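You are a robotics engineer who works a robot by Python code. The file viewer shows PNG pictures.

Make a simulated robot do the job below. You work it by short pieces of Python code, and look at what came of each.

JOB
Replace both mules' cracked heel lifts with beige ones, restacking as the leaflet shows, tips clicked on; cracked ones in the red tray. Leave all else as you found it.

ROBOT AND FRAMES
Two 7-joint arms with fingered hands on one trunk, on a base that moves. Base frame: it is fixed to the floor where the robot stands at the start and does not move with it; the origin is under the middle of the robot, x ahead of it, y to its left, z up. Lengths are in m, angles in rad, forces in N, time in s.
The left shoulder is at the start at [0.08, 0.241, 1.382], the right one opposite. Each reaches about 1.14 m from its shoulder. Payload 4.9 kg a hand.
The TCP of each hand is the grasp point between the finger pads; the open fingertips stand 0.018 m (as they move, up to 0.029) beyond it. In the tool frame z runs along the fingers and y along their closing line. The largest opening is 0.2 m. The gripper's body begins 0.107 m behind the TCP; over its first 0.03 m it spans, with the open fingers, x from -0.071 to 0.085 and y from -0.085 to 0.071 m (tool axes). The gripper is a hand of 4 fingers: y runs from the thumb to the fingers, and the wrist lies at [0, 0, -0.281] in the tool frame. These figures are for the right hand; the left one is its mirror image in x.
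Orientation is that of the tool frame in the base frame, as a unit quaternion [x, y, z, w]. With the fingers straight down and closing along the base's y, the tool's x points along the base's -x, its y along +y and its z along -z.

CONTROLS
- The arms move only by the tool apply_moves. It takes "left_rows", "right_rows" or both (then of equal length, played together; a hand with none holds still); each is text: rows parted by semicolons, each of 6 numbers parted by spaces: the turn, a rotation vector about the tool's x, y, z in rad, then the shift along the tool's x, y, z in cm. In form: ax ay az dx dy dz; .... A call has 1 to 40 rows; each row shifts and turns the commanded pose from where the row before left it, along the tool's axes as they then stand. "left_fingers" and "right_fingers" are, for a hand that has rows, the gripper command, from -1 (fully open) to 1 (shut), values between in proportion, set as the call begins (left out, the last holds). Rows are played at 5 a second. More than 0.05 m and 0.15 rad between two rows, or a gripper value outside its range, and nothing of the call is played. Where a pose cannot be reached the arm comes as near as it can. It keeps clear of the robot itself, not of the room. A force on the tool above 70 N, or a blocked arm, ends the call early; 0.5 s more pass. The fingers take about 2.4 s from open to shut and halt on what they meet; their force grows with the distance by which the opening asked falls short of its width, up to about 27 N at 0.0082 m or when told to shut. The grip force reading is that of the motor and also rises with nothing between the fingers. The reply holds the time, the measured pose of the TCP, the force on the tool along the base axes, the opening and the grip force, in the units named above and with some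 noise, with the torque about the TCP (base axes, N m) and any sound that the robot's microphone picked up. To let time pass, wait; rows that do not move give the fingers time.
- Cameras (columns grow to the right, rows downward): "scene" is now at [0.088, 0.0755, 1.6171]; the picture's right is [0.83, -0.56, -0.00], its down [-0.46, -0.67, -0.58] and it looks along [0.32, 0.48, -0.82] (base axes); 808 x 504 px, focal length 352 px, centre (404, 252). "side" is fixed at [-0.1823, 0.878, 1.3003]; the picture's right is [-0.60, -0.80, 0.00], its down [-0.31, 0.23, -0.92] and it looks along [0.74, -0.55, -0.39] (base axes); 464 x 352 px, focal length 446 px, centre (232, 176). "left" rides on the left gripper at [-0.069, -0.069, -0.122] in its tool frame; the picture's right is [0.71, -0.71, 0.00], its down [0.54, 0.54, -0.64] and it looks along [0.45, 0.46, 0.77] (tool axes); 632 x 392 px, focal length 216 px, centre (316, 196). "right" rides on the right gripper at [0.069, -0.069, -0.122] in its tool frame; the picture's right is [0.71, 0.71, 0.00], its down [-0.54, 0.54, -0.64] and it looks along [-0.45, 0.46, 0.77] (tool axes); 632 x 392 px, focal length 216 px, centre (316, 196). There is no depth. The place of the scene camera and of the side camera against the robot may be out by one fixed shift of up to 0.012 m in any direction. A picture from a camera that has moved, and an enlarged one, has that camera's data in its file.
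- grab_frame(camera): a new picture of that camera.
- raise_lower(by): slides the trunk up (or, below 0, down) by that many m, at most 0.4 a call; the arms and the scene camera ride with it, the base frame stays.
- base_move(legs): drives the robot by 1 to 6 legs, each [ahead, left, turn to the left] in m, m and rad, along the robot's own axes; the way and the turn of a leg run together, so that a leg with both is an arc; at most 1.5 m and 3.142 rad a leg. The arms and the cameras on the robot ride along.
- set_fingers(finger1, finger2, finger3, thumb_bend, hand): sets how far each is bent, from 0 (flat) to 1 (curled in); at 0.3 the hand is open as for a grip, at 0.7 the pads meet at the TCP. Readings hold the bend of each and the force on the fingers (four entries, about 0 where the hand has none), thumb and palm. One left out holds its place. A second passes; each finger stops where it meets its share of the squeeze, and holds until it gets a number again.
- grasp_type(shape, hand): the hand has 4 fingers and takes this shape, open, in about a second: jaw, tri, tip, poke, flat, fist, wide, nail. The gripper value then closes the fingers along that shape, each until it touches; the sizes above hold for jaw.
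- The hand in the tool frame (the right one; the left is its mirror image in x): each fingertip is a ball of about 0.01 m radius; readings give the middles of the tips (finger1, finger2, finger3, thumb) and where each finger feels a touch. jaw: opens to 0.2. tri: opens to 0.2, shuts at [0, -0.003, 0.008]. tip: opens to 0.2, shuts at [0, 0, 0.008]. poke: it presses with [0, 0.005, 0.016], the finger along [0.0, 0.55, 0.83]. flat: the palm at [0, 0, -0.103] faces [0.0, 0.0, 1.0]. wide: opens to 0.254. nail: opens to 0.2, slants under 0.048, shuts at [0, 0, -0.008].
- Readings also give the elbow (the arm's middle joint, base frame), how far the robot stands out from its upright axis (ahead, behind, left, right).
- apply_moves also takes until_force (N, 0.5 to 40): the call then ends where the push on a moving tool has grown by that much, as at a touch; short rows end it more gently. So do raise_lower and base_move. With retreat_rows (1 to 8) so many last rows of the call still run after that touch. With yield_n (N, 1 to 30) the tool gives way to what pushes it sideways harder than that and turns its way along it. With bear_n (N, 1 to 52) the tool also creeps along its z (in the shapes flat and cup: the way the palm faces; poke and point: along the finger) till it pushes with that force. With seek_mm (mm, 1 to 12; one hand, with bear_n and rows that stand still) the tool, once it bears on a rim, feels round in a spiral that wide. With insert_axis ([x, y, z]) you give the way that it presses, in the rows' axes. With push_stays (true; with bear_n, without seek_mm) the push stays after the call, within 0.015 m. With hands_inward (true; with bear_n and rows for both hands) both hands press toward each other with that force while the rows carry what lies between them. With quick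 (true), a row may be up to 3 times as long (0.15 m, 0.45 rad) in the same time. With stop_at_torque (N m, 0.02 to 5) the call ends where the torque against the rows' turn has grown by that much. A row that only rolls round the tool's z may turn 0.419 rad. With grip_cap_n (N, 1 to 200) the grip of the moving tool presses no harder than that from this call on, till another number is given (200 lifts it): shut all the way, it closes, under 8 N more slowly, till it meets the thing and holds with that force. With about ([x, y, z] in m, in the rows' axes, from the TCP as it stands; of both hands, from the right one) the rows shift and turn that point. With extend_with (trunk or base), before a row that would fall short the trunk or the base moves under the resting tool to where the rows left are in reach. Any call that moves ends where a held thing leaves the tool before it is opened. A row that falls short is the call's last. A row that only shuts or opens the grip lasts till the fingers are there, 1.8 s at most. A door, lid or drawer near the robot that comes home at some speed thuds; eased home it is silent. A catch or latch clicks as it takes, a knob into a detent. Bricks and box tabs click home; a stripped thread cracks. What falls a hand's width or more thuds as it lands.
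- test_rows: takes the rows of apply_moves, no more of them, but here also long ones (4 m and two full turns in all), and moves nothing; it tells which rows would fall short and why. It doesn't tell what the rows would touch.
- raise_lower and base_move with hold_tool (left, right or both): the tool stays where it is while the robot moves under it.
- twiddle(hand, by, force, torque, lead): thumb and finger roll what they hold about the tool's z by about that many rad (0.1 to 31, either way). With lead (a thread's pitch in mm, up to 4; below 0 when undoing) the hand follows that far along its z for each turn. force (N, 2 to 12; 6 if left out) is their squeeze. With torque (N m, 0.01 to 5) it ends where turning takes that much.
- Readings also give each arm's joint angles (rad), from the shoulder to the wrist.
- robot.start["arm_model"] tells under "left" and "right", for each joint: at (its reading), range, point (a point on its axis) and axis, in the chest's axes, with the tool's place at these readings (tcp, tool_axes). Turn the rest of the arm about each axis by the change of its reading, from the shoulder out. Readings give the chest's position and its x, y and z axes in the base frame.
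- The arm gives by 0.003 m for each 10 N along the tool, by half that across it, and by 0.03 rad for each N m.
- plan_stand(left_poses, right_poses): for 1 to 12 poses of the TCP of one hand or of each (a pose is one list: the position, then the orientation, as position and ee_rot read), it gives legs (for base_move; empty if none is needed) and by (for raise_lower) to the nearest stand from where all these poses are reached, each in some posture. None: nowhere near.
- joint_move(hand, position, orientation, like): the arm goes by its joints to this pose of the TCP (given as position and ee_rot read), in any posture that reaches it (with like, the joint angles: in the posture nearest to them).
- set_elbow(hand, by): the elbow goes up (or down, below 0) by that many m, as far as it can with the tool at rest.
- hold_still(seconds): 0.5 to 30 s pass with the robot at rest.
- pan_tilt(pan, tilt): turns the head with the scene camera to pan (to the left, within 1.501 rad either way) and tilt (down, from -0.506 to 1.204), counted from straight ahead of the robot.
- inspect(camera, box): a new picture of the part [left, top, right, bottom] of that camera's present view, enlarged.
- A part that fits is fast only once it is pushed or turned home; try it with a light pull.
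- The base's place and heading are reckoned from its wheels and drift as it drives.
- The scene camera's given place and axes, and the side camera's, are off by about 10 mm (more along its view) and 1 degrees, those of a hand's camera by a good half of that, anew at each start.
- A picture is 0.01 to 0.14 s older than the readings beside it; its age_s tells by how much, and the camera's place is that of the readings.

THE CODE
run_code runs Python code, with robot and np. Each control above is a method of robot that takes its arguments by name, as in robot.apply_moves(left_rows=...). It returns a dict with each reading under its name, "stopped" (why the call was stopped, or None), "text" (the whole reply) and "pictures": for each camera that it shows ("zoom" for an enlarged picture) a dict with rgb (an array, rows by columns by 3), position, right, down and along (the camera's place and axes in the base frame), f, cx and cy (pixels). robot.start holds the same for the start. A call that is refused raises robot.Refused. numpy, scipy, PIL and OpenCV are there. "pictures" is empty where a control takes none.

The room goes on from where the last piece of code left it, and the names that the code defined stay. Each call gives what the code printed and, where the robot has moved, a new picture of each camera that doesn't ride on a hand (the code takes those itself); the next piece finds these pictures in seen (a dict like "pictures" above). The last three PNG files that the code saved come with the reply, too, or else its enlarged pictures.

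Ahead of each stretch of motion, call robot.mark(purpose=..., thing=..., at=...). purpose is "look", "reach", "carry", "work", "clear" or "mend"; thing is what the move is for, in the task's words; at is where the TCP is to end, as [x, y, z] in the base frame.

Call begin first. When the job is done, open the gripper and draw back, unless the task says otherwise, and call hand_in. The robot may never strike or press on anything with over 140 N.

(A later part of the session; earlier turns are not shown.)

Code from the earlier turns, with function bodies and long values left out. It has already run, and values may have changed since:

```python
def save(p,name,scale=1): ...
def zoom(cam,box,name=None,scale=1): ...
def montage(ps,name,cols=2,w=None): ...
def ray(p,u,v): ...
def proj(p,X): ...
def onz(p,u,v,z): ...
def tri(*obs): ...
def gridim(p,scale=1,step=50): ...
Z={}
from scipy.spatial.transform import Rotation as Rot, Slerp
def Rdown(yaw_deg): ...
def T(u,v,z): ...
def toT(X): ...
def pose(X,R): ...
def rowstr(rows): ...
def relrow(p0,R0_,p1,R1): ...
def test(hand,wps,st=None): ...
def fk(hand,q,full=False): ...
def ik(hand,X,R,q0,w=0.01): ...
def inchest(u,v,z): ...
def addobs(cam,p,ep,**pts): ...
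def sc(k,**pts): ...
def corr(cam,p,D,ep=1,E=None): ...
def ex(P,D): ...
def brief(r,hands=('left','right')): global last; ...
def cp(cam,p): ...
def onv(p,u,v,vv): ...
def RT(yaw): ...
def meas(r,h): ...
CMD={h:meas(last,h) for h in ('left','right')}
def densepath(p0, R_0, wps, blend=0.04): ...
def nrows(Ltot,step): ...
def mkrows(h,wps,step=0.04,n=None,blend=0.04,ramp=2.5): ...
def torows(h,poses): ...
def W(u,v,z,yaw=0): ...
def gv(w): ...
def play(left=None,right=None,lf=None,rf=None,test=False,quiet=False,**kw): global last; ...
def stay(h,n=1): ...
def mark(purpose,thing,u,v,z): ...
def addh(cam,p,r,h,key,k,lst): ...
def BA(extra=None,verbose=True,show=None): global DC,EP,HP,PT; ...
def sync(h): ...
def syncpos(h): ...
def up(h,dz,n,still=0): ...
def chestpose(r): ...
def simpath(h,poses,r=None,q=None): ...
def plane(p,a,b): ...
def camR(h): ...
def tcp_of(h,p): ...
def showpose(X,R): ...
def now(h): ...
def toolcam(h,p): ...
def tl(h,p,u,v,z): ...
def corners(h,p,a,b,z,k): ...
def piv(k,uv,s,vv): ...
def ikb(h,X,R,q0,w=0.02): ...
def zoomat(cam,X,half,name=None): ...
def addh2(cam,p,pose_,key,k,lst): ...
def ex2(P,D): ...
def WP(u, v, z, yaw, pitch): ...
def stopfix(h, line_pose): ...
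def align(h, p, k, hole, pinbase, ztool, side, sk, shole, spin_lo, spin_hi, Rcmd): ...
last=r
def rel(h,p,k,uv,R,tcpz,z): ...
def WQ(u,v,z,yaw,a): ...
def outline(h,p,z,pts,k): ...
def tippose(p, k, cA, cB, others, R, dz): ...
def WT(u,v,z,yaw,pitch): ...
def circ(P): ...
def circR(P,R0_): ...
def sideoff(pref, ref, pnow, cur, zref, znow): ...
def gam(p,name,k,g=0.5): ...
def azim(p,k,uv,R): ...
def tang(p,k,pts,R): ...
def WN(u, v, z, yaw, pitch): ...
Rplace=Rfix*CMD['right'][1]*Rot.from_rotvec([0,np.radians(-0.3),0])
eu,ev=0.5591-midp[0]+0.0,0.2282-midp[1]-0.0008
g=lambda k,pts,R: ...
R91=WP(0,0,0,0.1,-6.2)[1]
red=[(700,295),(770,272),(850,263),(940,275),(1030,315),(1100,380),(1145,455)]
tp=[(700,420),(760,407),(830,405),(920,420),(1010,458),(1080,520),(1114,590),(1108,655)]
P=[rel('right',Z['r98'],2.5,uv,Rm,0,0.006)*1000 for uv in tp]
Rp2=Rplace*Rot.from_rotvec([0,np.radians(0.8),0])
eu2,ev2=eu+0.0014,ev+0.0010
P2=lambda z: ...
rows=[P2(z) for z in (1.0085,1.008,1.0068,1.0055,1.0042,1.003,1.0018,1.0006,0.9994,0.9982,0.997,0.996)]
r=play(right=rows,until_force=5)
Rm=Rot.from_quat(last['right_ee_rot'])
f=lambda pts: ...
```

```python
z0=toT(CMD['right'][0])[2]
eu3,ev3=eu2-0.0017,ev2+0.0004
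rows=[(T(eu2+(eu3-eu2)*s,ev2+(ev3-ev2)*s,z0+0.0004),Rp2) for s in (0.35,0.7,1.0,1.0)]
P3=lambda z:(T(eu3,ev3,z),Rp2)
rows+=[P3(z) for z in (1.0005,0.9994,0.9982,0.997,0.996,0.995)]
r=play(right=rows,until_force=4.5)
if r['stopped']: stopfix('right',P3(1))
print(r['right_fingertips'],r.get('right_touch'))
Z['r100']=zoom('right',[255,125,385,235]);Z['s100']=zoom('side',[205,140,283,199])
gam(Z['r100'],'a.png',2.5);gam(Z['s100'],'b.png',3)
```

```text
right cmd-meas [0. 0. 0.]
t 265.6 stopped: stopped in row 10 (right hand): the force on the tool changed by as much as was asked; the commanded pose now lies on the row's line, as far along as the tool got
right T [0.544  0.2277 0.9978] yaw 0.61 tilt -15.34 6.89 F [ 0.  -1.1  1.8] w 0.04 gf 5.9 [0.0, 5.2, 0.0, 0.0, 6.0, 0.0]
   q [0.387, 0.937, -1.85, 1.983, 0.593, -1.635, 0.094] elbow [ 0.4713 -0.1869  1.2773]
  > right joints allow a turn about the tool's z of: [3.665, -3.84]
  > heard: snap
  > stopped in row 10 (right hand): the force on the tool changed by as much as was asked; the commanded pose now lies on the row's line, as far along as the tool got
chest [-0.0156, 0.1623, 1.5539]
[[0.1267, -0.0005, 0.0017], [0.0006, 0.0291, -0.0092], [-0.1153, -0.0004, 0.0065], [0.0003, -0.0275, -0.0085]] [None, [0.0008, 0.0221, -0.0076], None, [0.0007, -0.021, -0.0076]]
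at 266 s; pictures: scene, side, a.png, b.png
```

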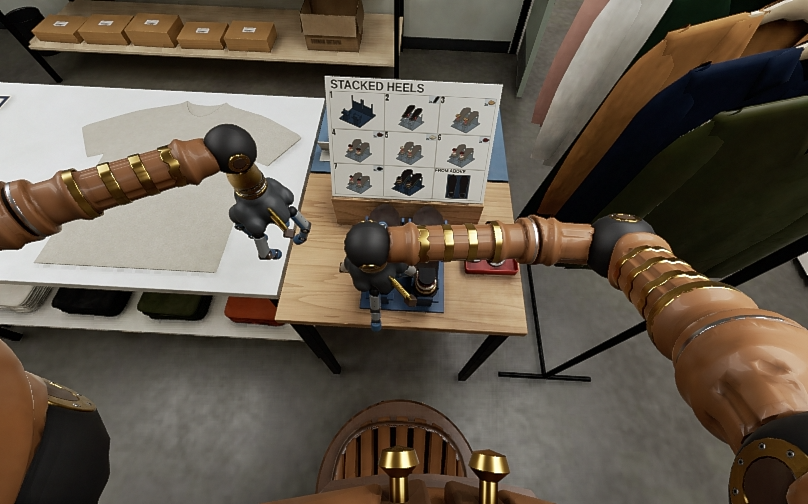

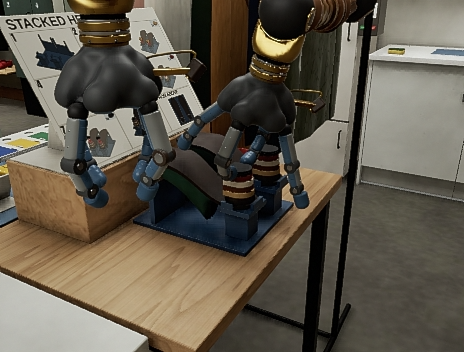

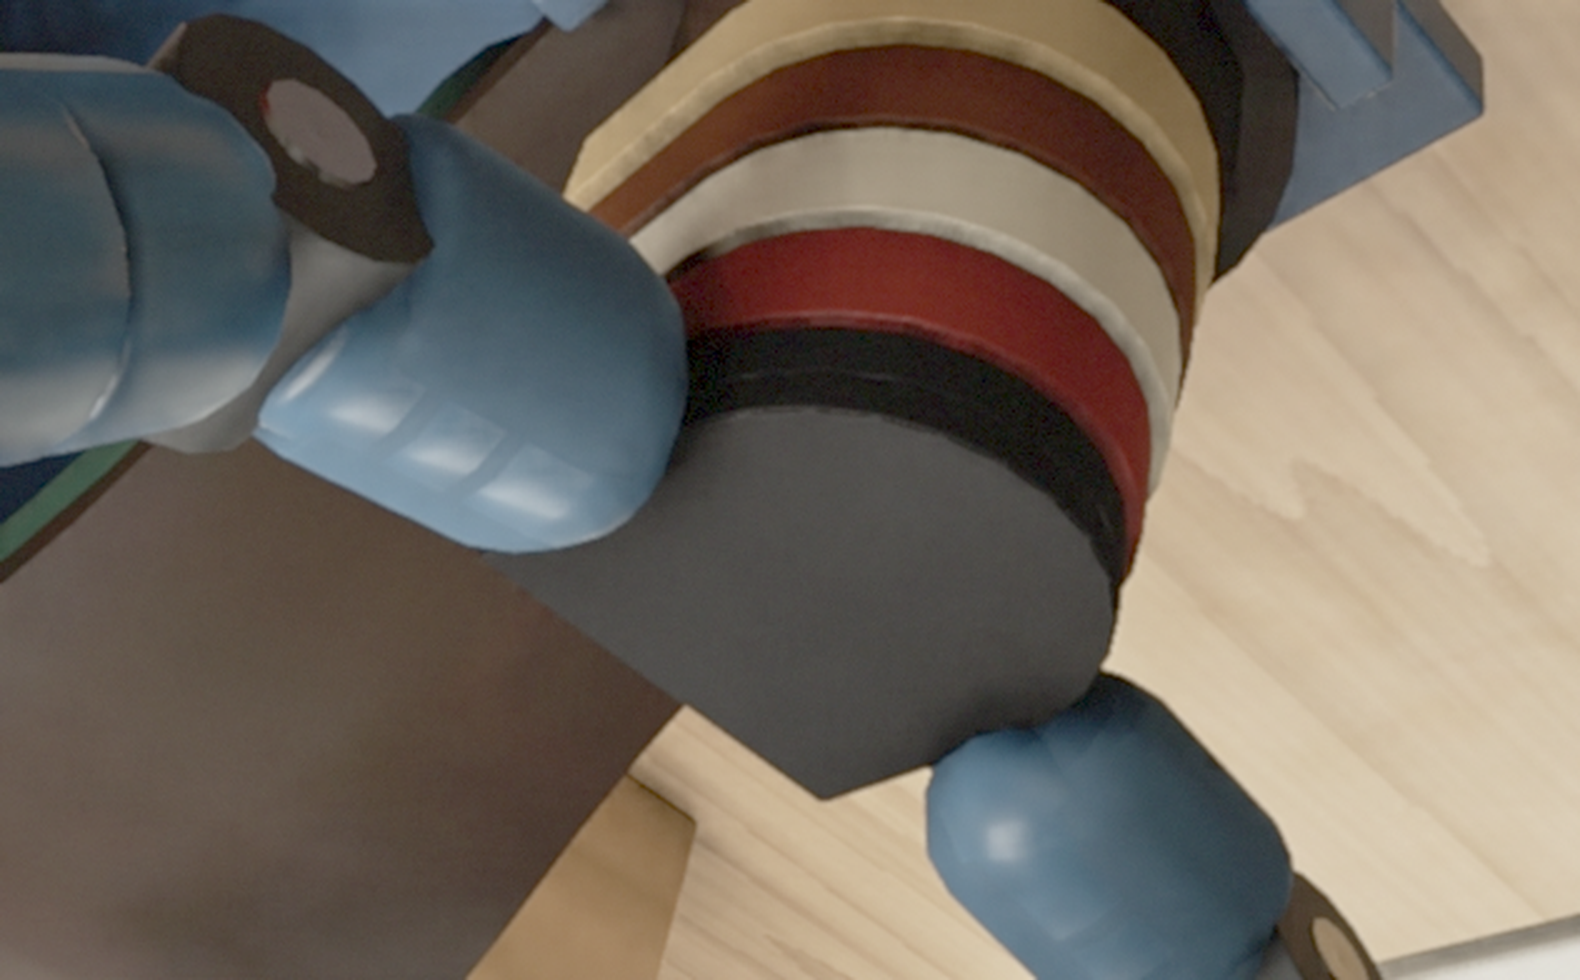

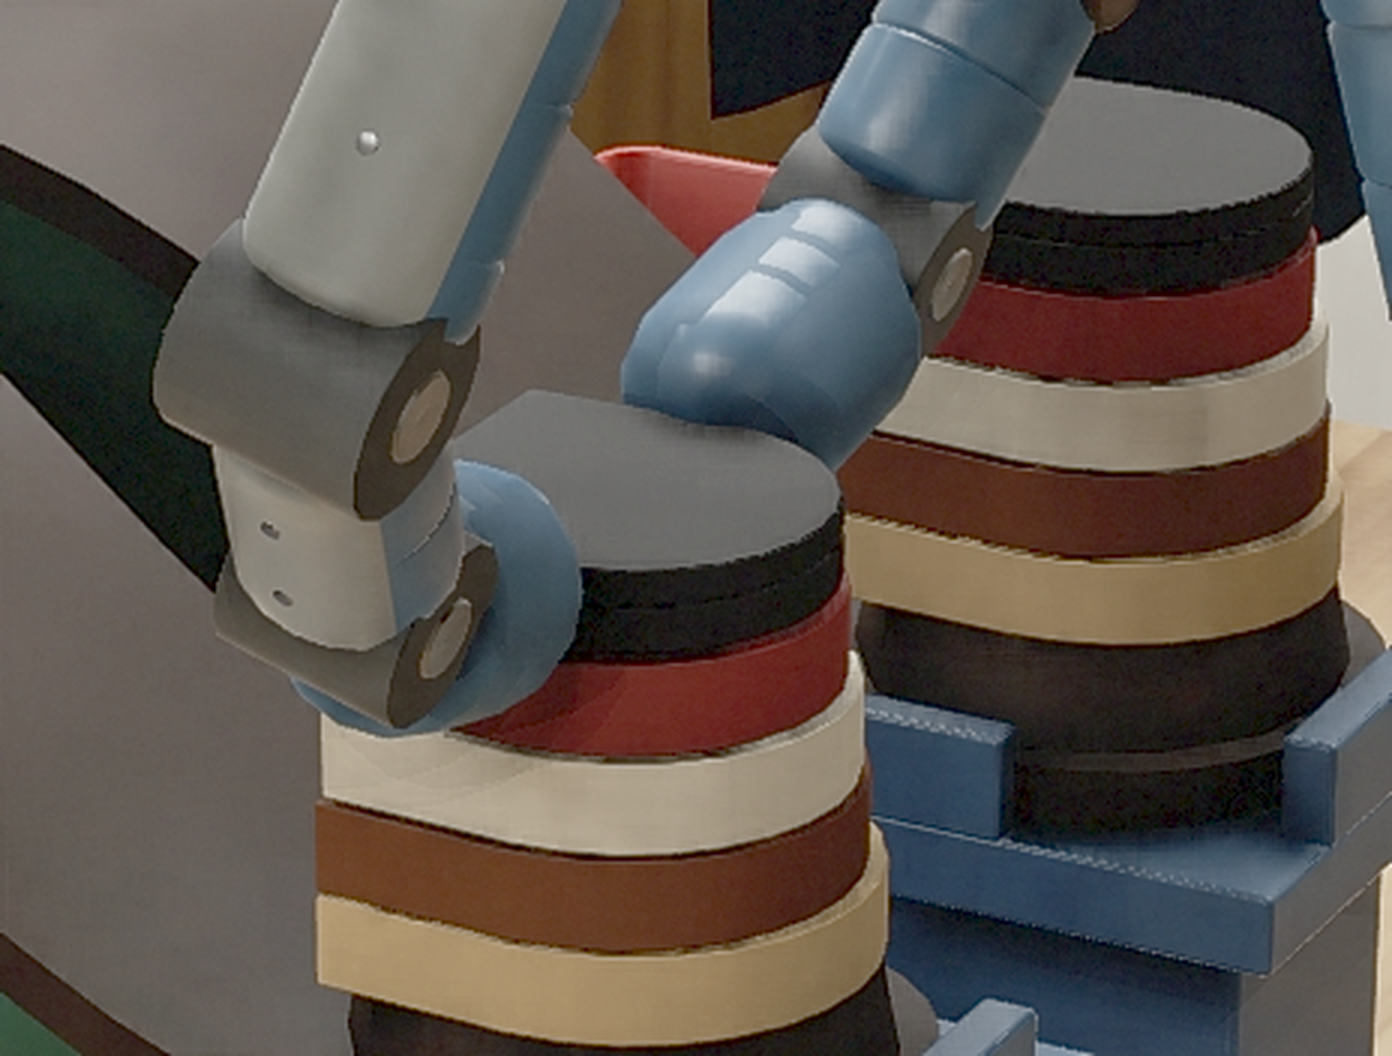

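```python
sideoff(Z['s5'],(315/2,545/2),Z['s100'],(842/3,497/3),1.0035,0);sideoff(Z['s5'],(117/2,480/2),Z['s100'],(535/3,390/3),1.0035,0)
z0=toT(CMD['right'][0])[2]
P4=lambda z:(T(eu3,ev3-0.0002,z),Rp2)
r=play(right=[P4(z0+dz) for dz in (-0.0008,-0.0016,-0.0016,-0.0004,0.0008,0.0018,0.0026,0.0033,0.0033,0.0033,0.0033)],quiet=True)
print('pull',toT(r['right_mean force']).round(2),toT(r['right_position']).round(4),r['right_finger forces'],[l for l in r['text'].split('\n') if 'heard' in l],r['stopped'])
print(r['right_fingertips'],r.get('right_touch'))
Z['s101']=zoom('side',[205,140,283,199]);gam(Z['s101'],'b.png',3)
```

```text
n(u,v) [-0.9   -0.436] offset along n mm 0.19 height over seat -1.0
n(u,v) [-0.881 -0.473] offset along n mm 0.10 height over seat -0.3
pull [ 0.27 -1.48  0.26] [0.5444 0.2285 1.0014] [0.0, 2.1, 0.0, 0.0, 3.2, 0.0] [] None
[[0.1317, 0.0014, -0.0017], [-0.0005, 0.0291, -0.008], [-0.1273, 0.0002, 0.0004], [0.0003, -0.0275, -0.0085]] [None, [0.002, 0.0222, -0.0037], None, [0.0018, -0.0211, -0.0042]]
at 268 s; pictures: scene, side, b.png
```

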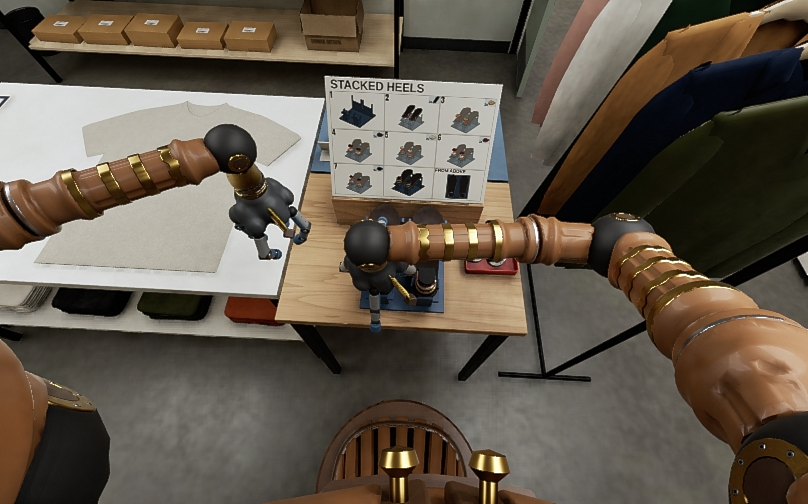

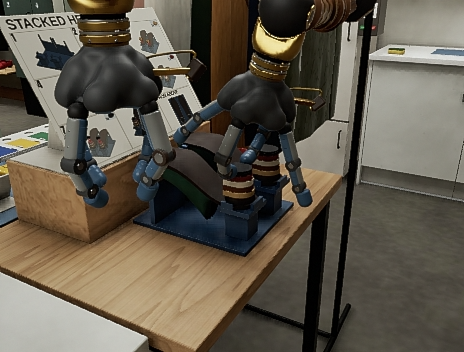

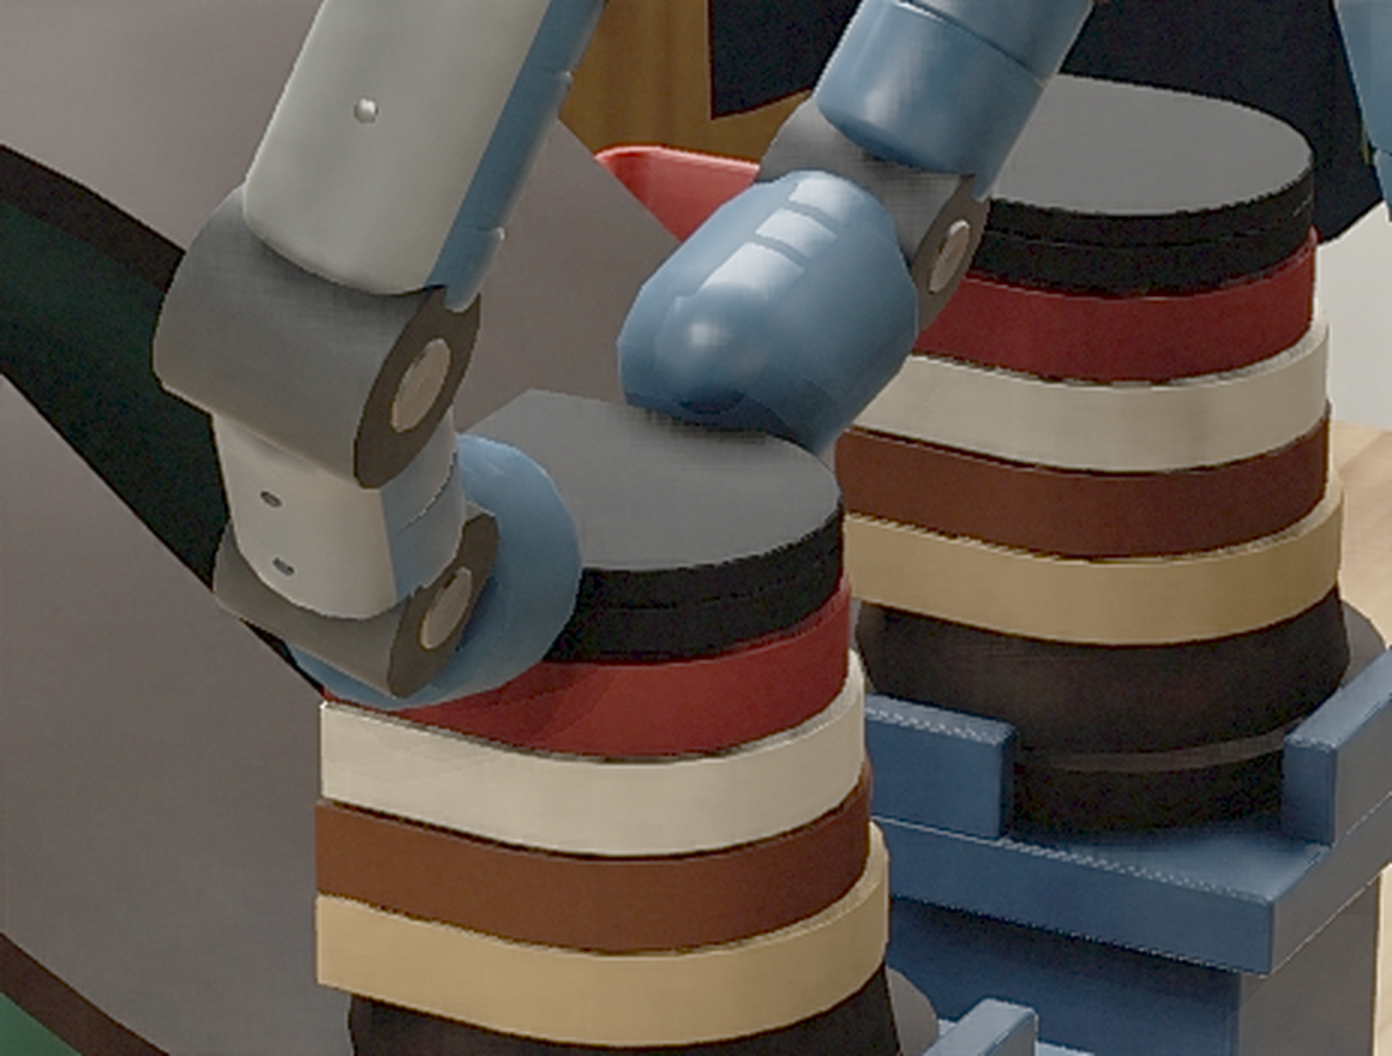

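```python
mark('clear',"left mule's tip",0.43,-0.13,1.11)
pc=toT(CMD['right'][0])
rows=stay('right',2)+[(T(pc[0],pc[1],z),Rp2) for z in (1.006,1.02,1.045)]
r=play(right=rows,rf=gv(0.048),grip_cap_n=10,quiet=True)
print(r['right_fingertips'],r.get('right_touch'),[l for l in r['text'].split('\n') if 'heard' in l],r['stopped'])
Rr=mkrows('right',[(T(0.52,0.19,1.095),WN(0,0,0,0,-12)[1]),W(0.43,-0.13,1.11,0)],step=0.04,blend=0.04)
Lr=mkrows('left',[W(0.49,0.51,1.11,-90)],n=len(Rr))
r=play(left=Lr,right=Rr,lf=-1,rf=-1)
Z['sEnd']=zoom('side',[200,130,320,221]);gam(Z['sEnd'],'a.png',3,0.7)
Z['cEnd']=zoom('scene',[340,195,540,335]);save(Z['cEnd'],'b.png',2)
```

```text
[[0.1463, -0.0004, -0.013], [0.0002, 0.0323, -0.0085], [-0.1457, -0.0004, -0.0131], [0.0005, -0.0338, -0.008]] None [] None
left cmd-meas [0.515  1.0708 2.1   ]
right cmd-meas [-0.7799  0.2471 -0.5   ]
t 273.9 stopped: None
left T [0.4895 0.5089 1.1079] yaw -90.26 tilt -0.25 -0.03 F [ 0.   0.1 -0.2] w 0.1994 gf 0.1 [0.0, 0.0, 0.0, 0.0, 0.0, 0.0]
   q [1.463, 1.351, -1.929, 2.349, 1.161, -1.477, 0.942] elbow [0.2123 0.8195 1.4428]
right T [ 0.4308 -0.1302  1.1105] yaw -0.11 tilt 0.00 -0.00 F [0.4 0.7 0.9] w 0.2001 gf 0.0 [0.1, 0.0, 0.0, 0.1, 0.0, 0.1]
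   q [1.375, 1.318, -2.002, 2.519, 1.073, -1.534, -0.365] elbow [ 0.2449 -0.5036  1.4244]
  > left joints allow a turn about the tool's z of: [4.363, -2.269]
  > right joints allow a turn about the tool's z of: [3.665, -3.142]
chest [-0.0178, 0.1603, 1.5541]
at 274 s; pictures: scene, side, a.png, b.png
```

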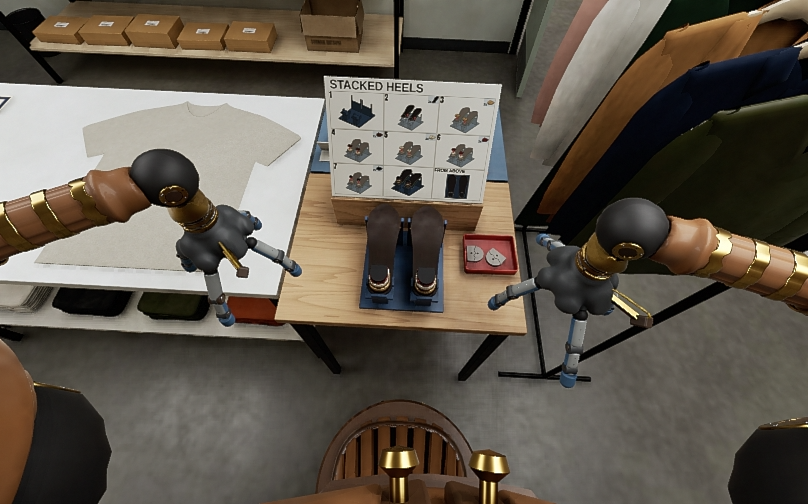

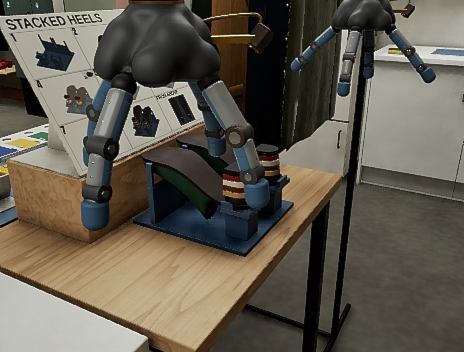

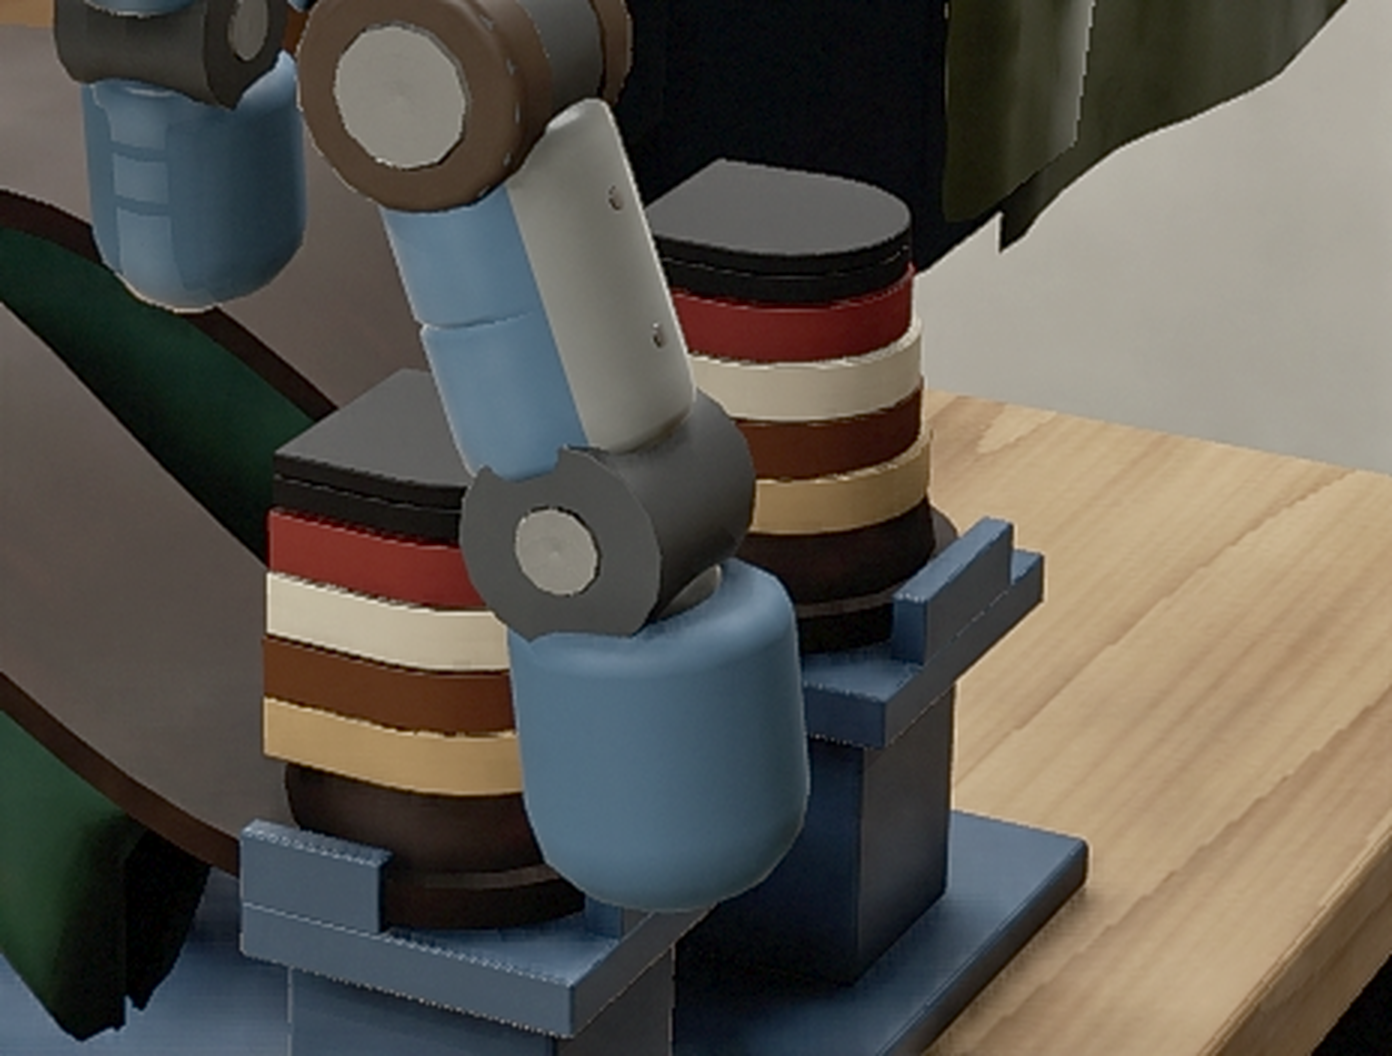

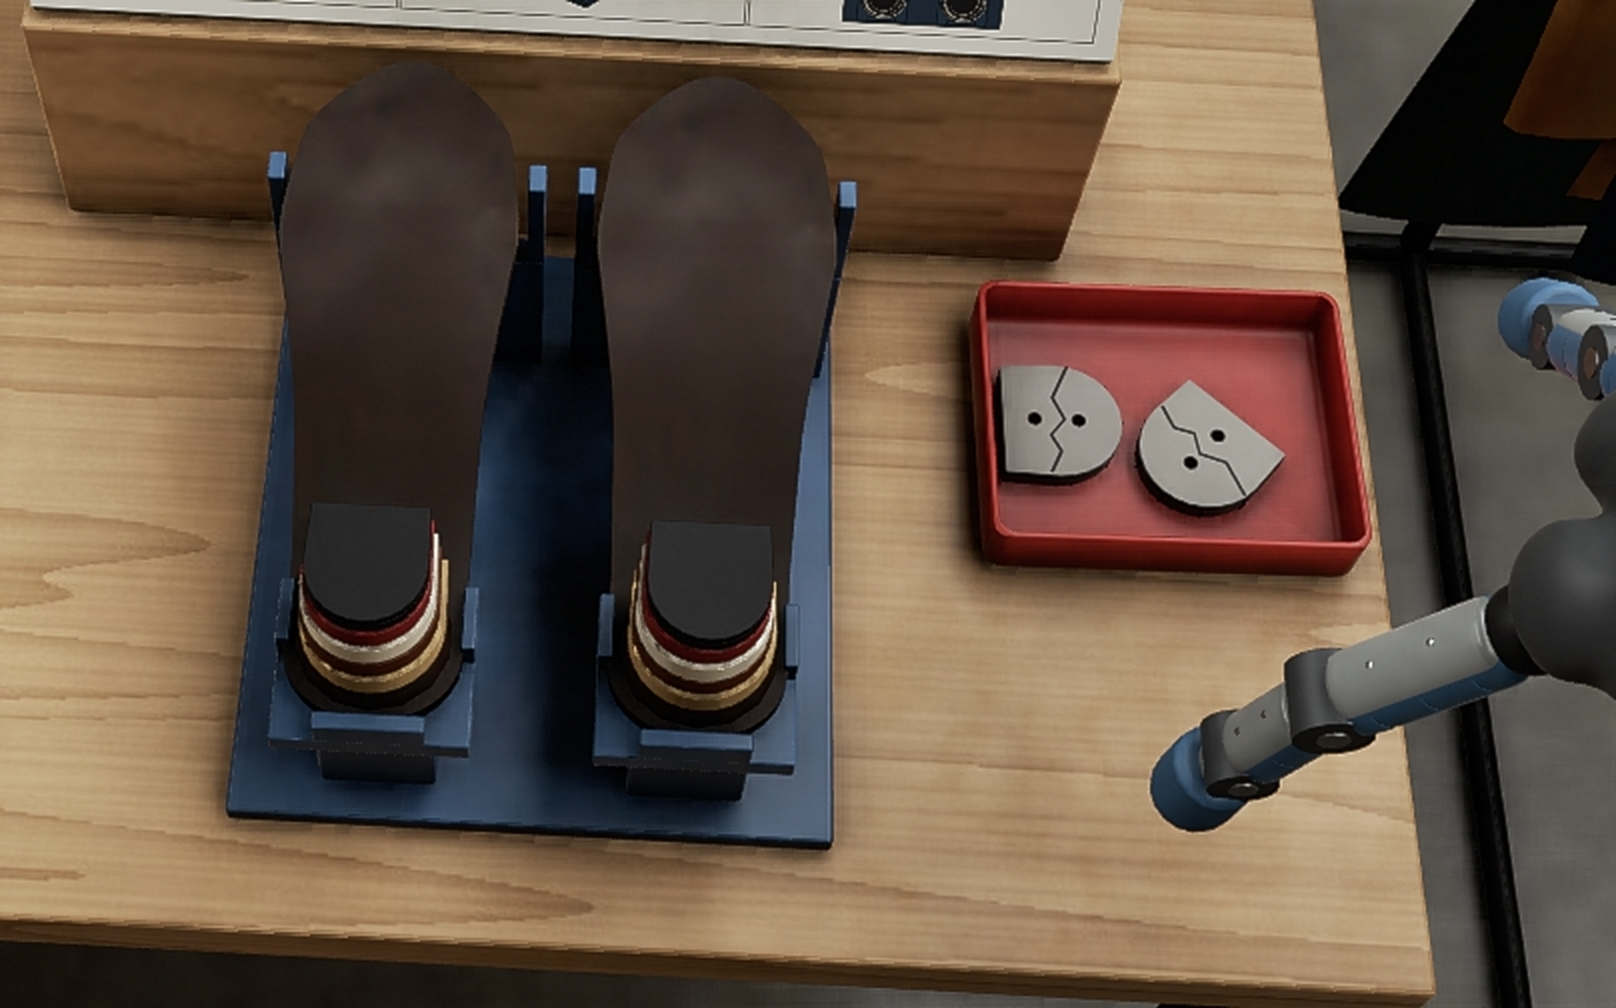

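Request:
hand_in()

```text
Handed in.
```

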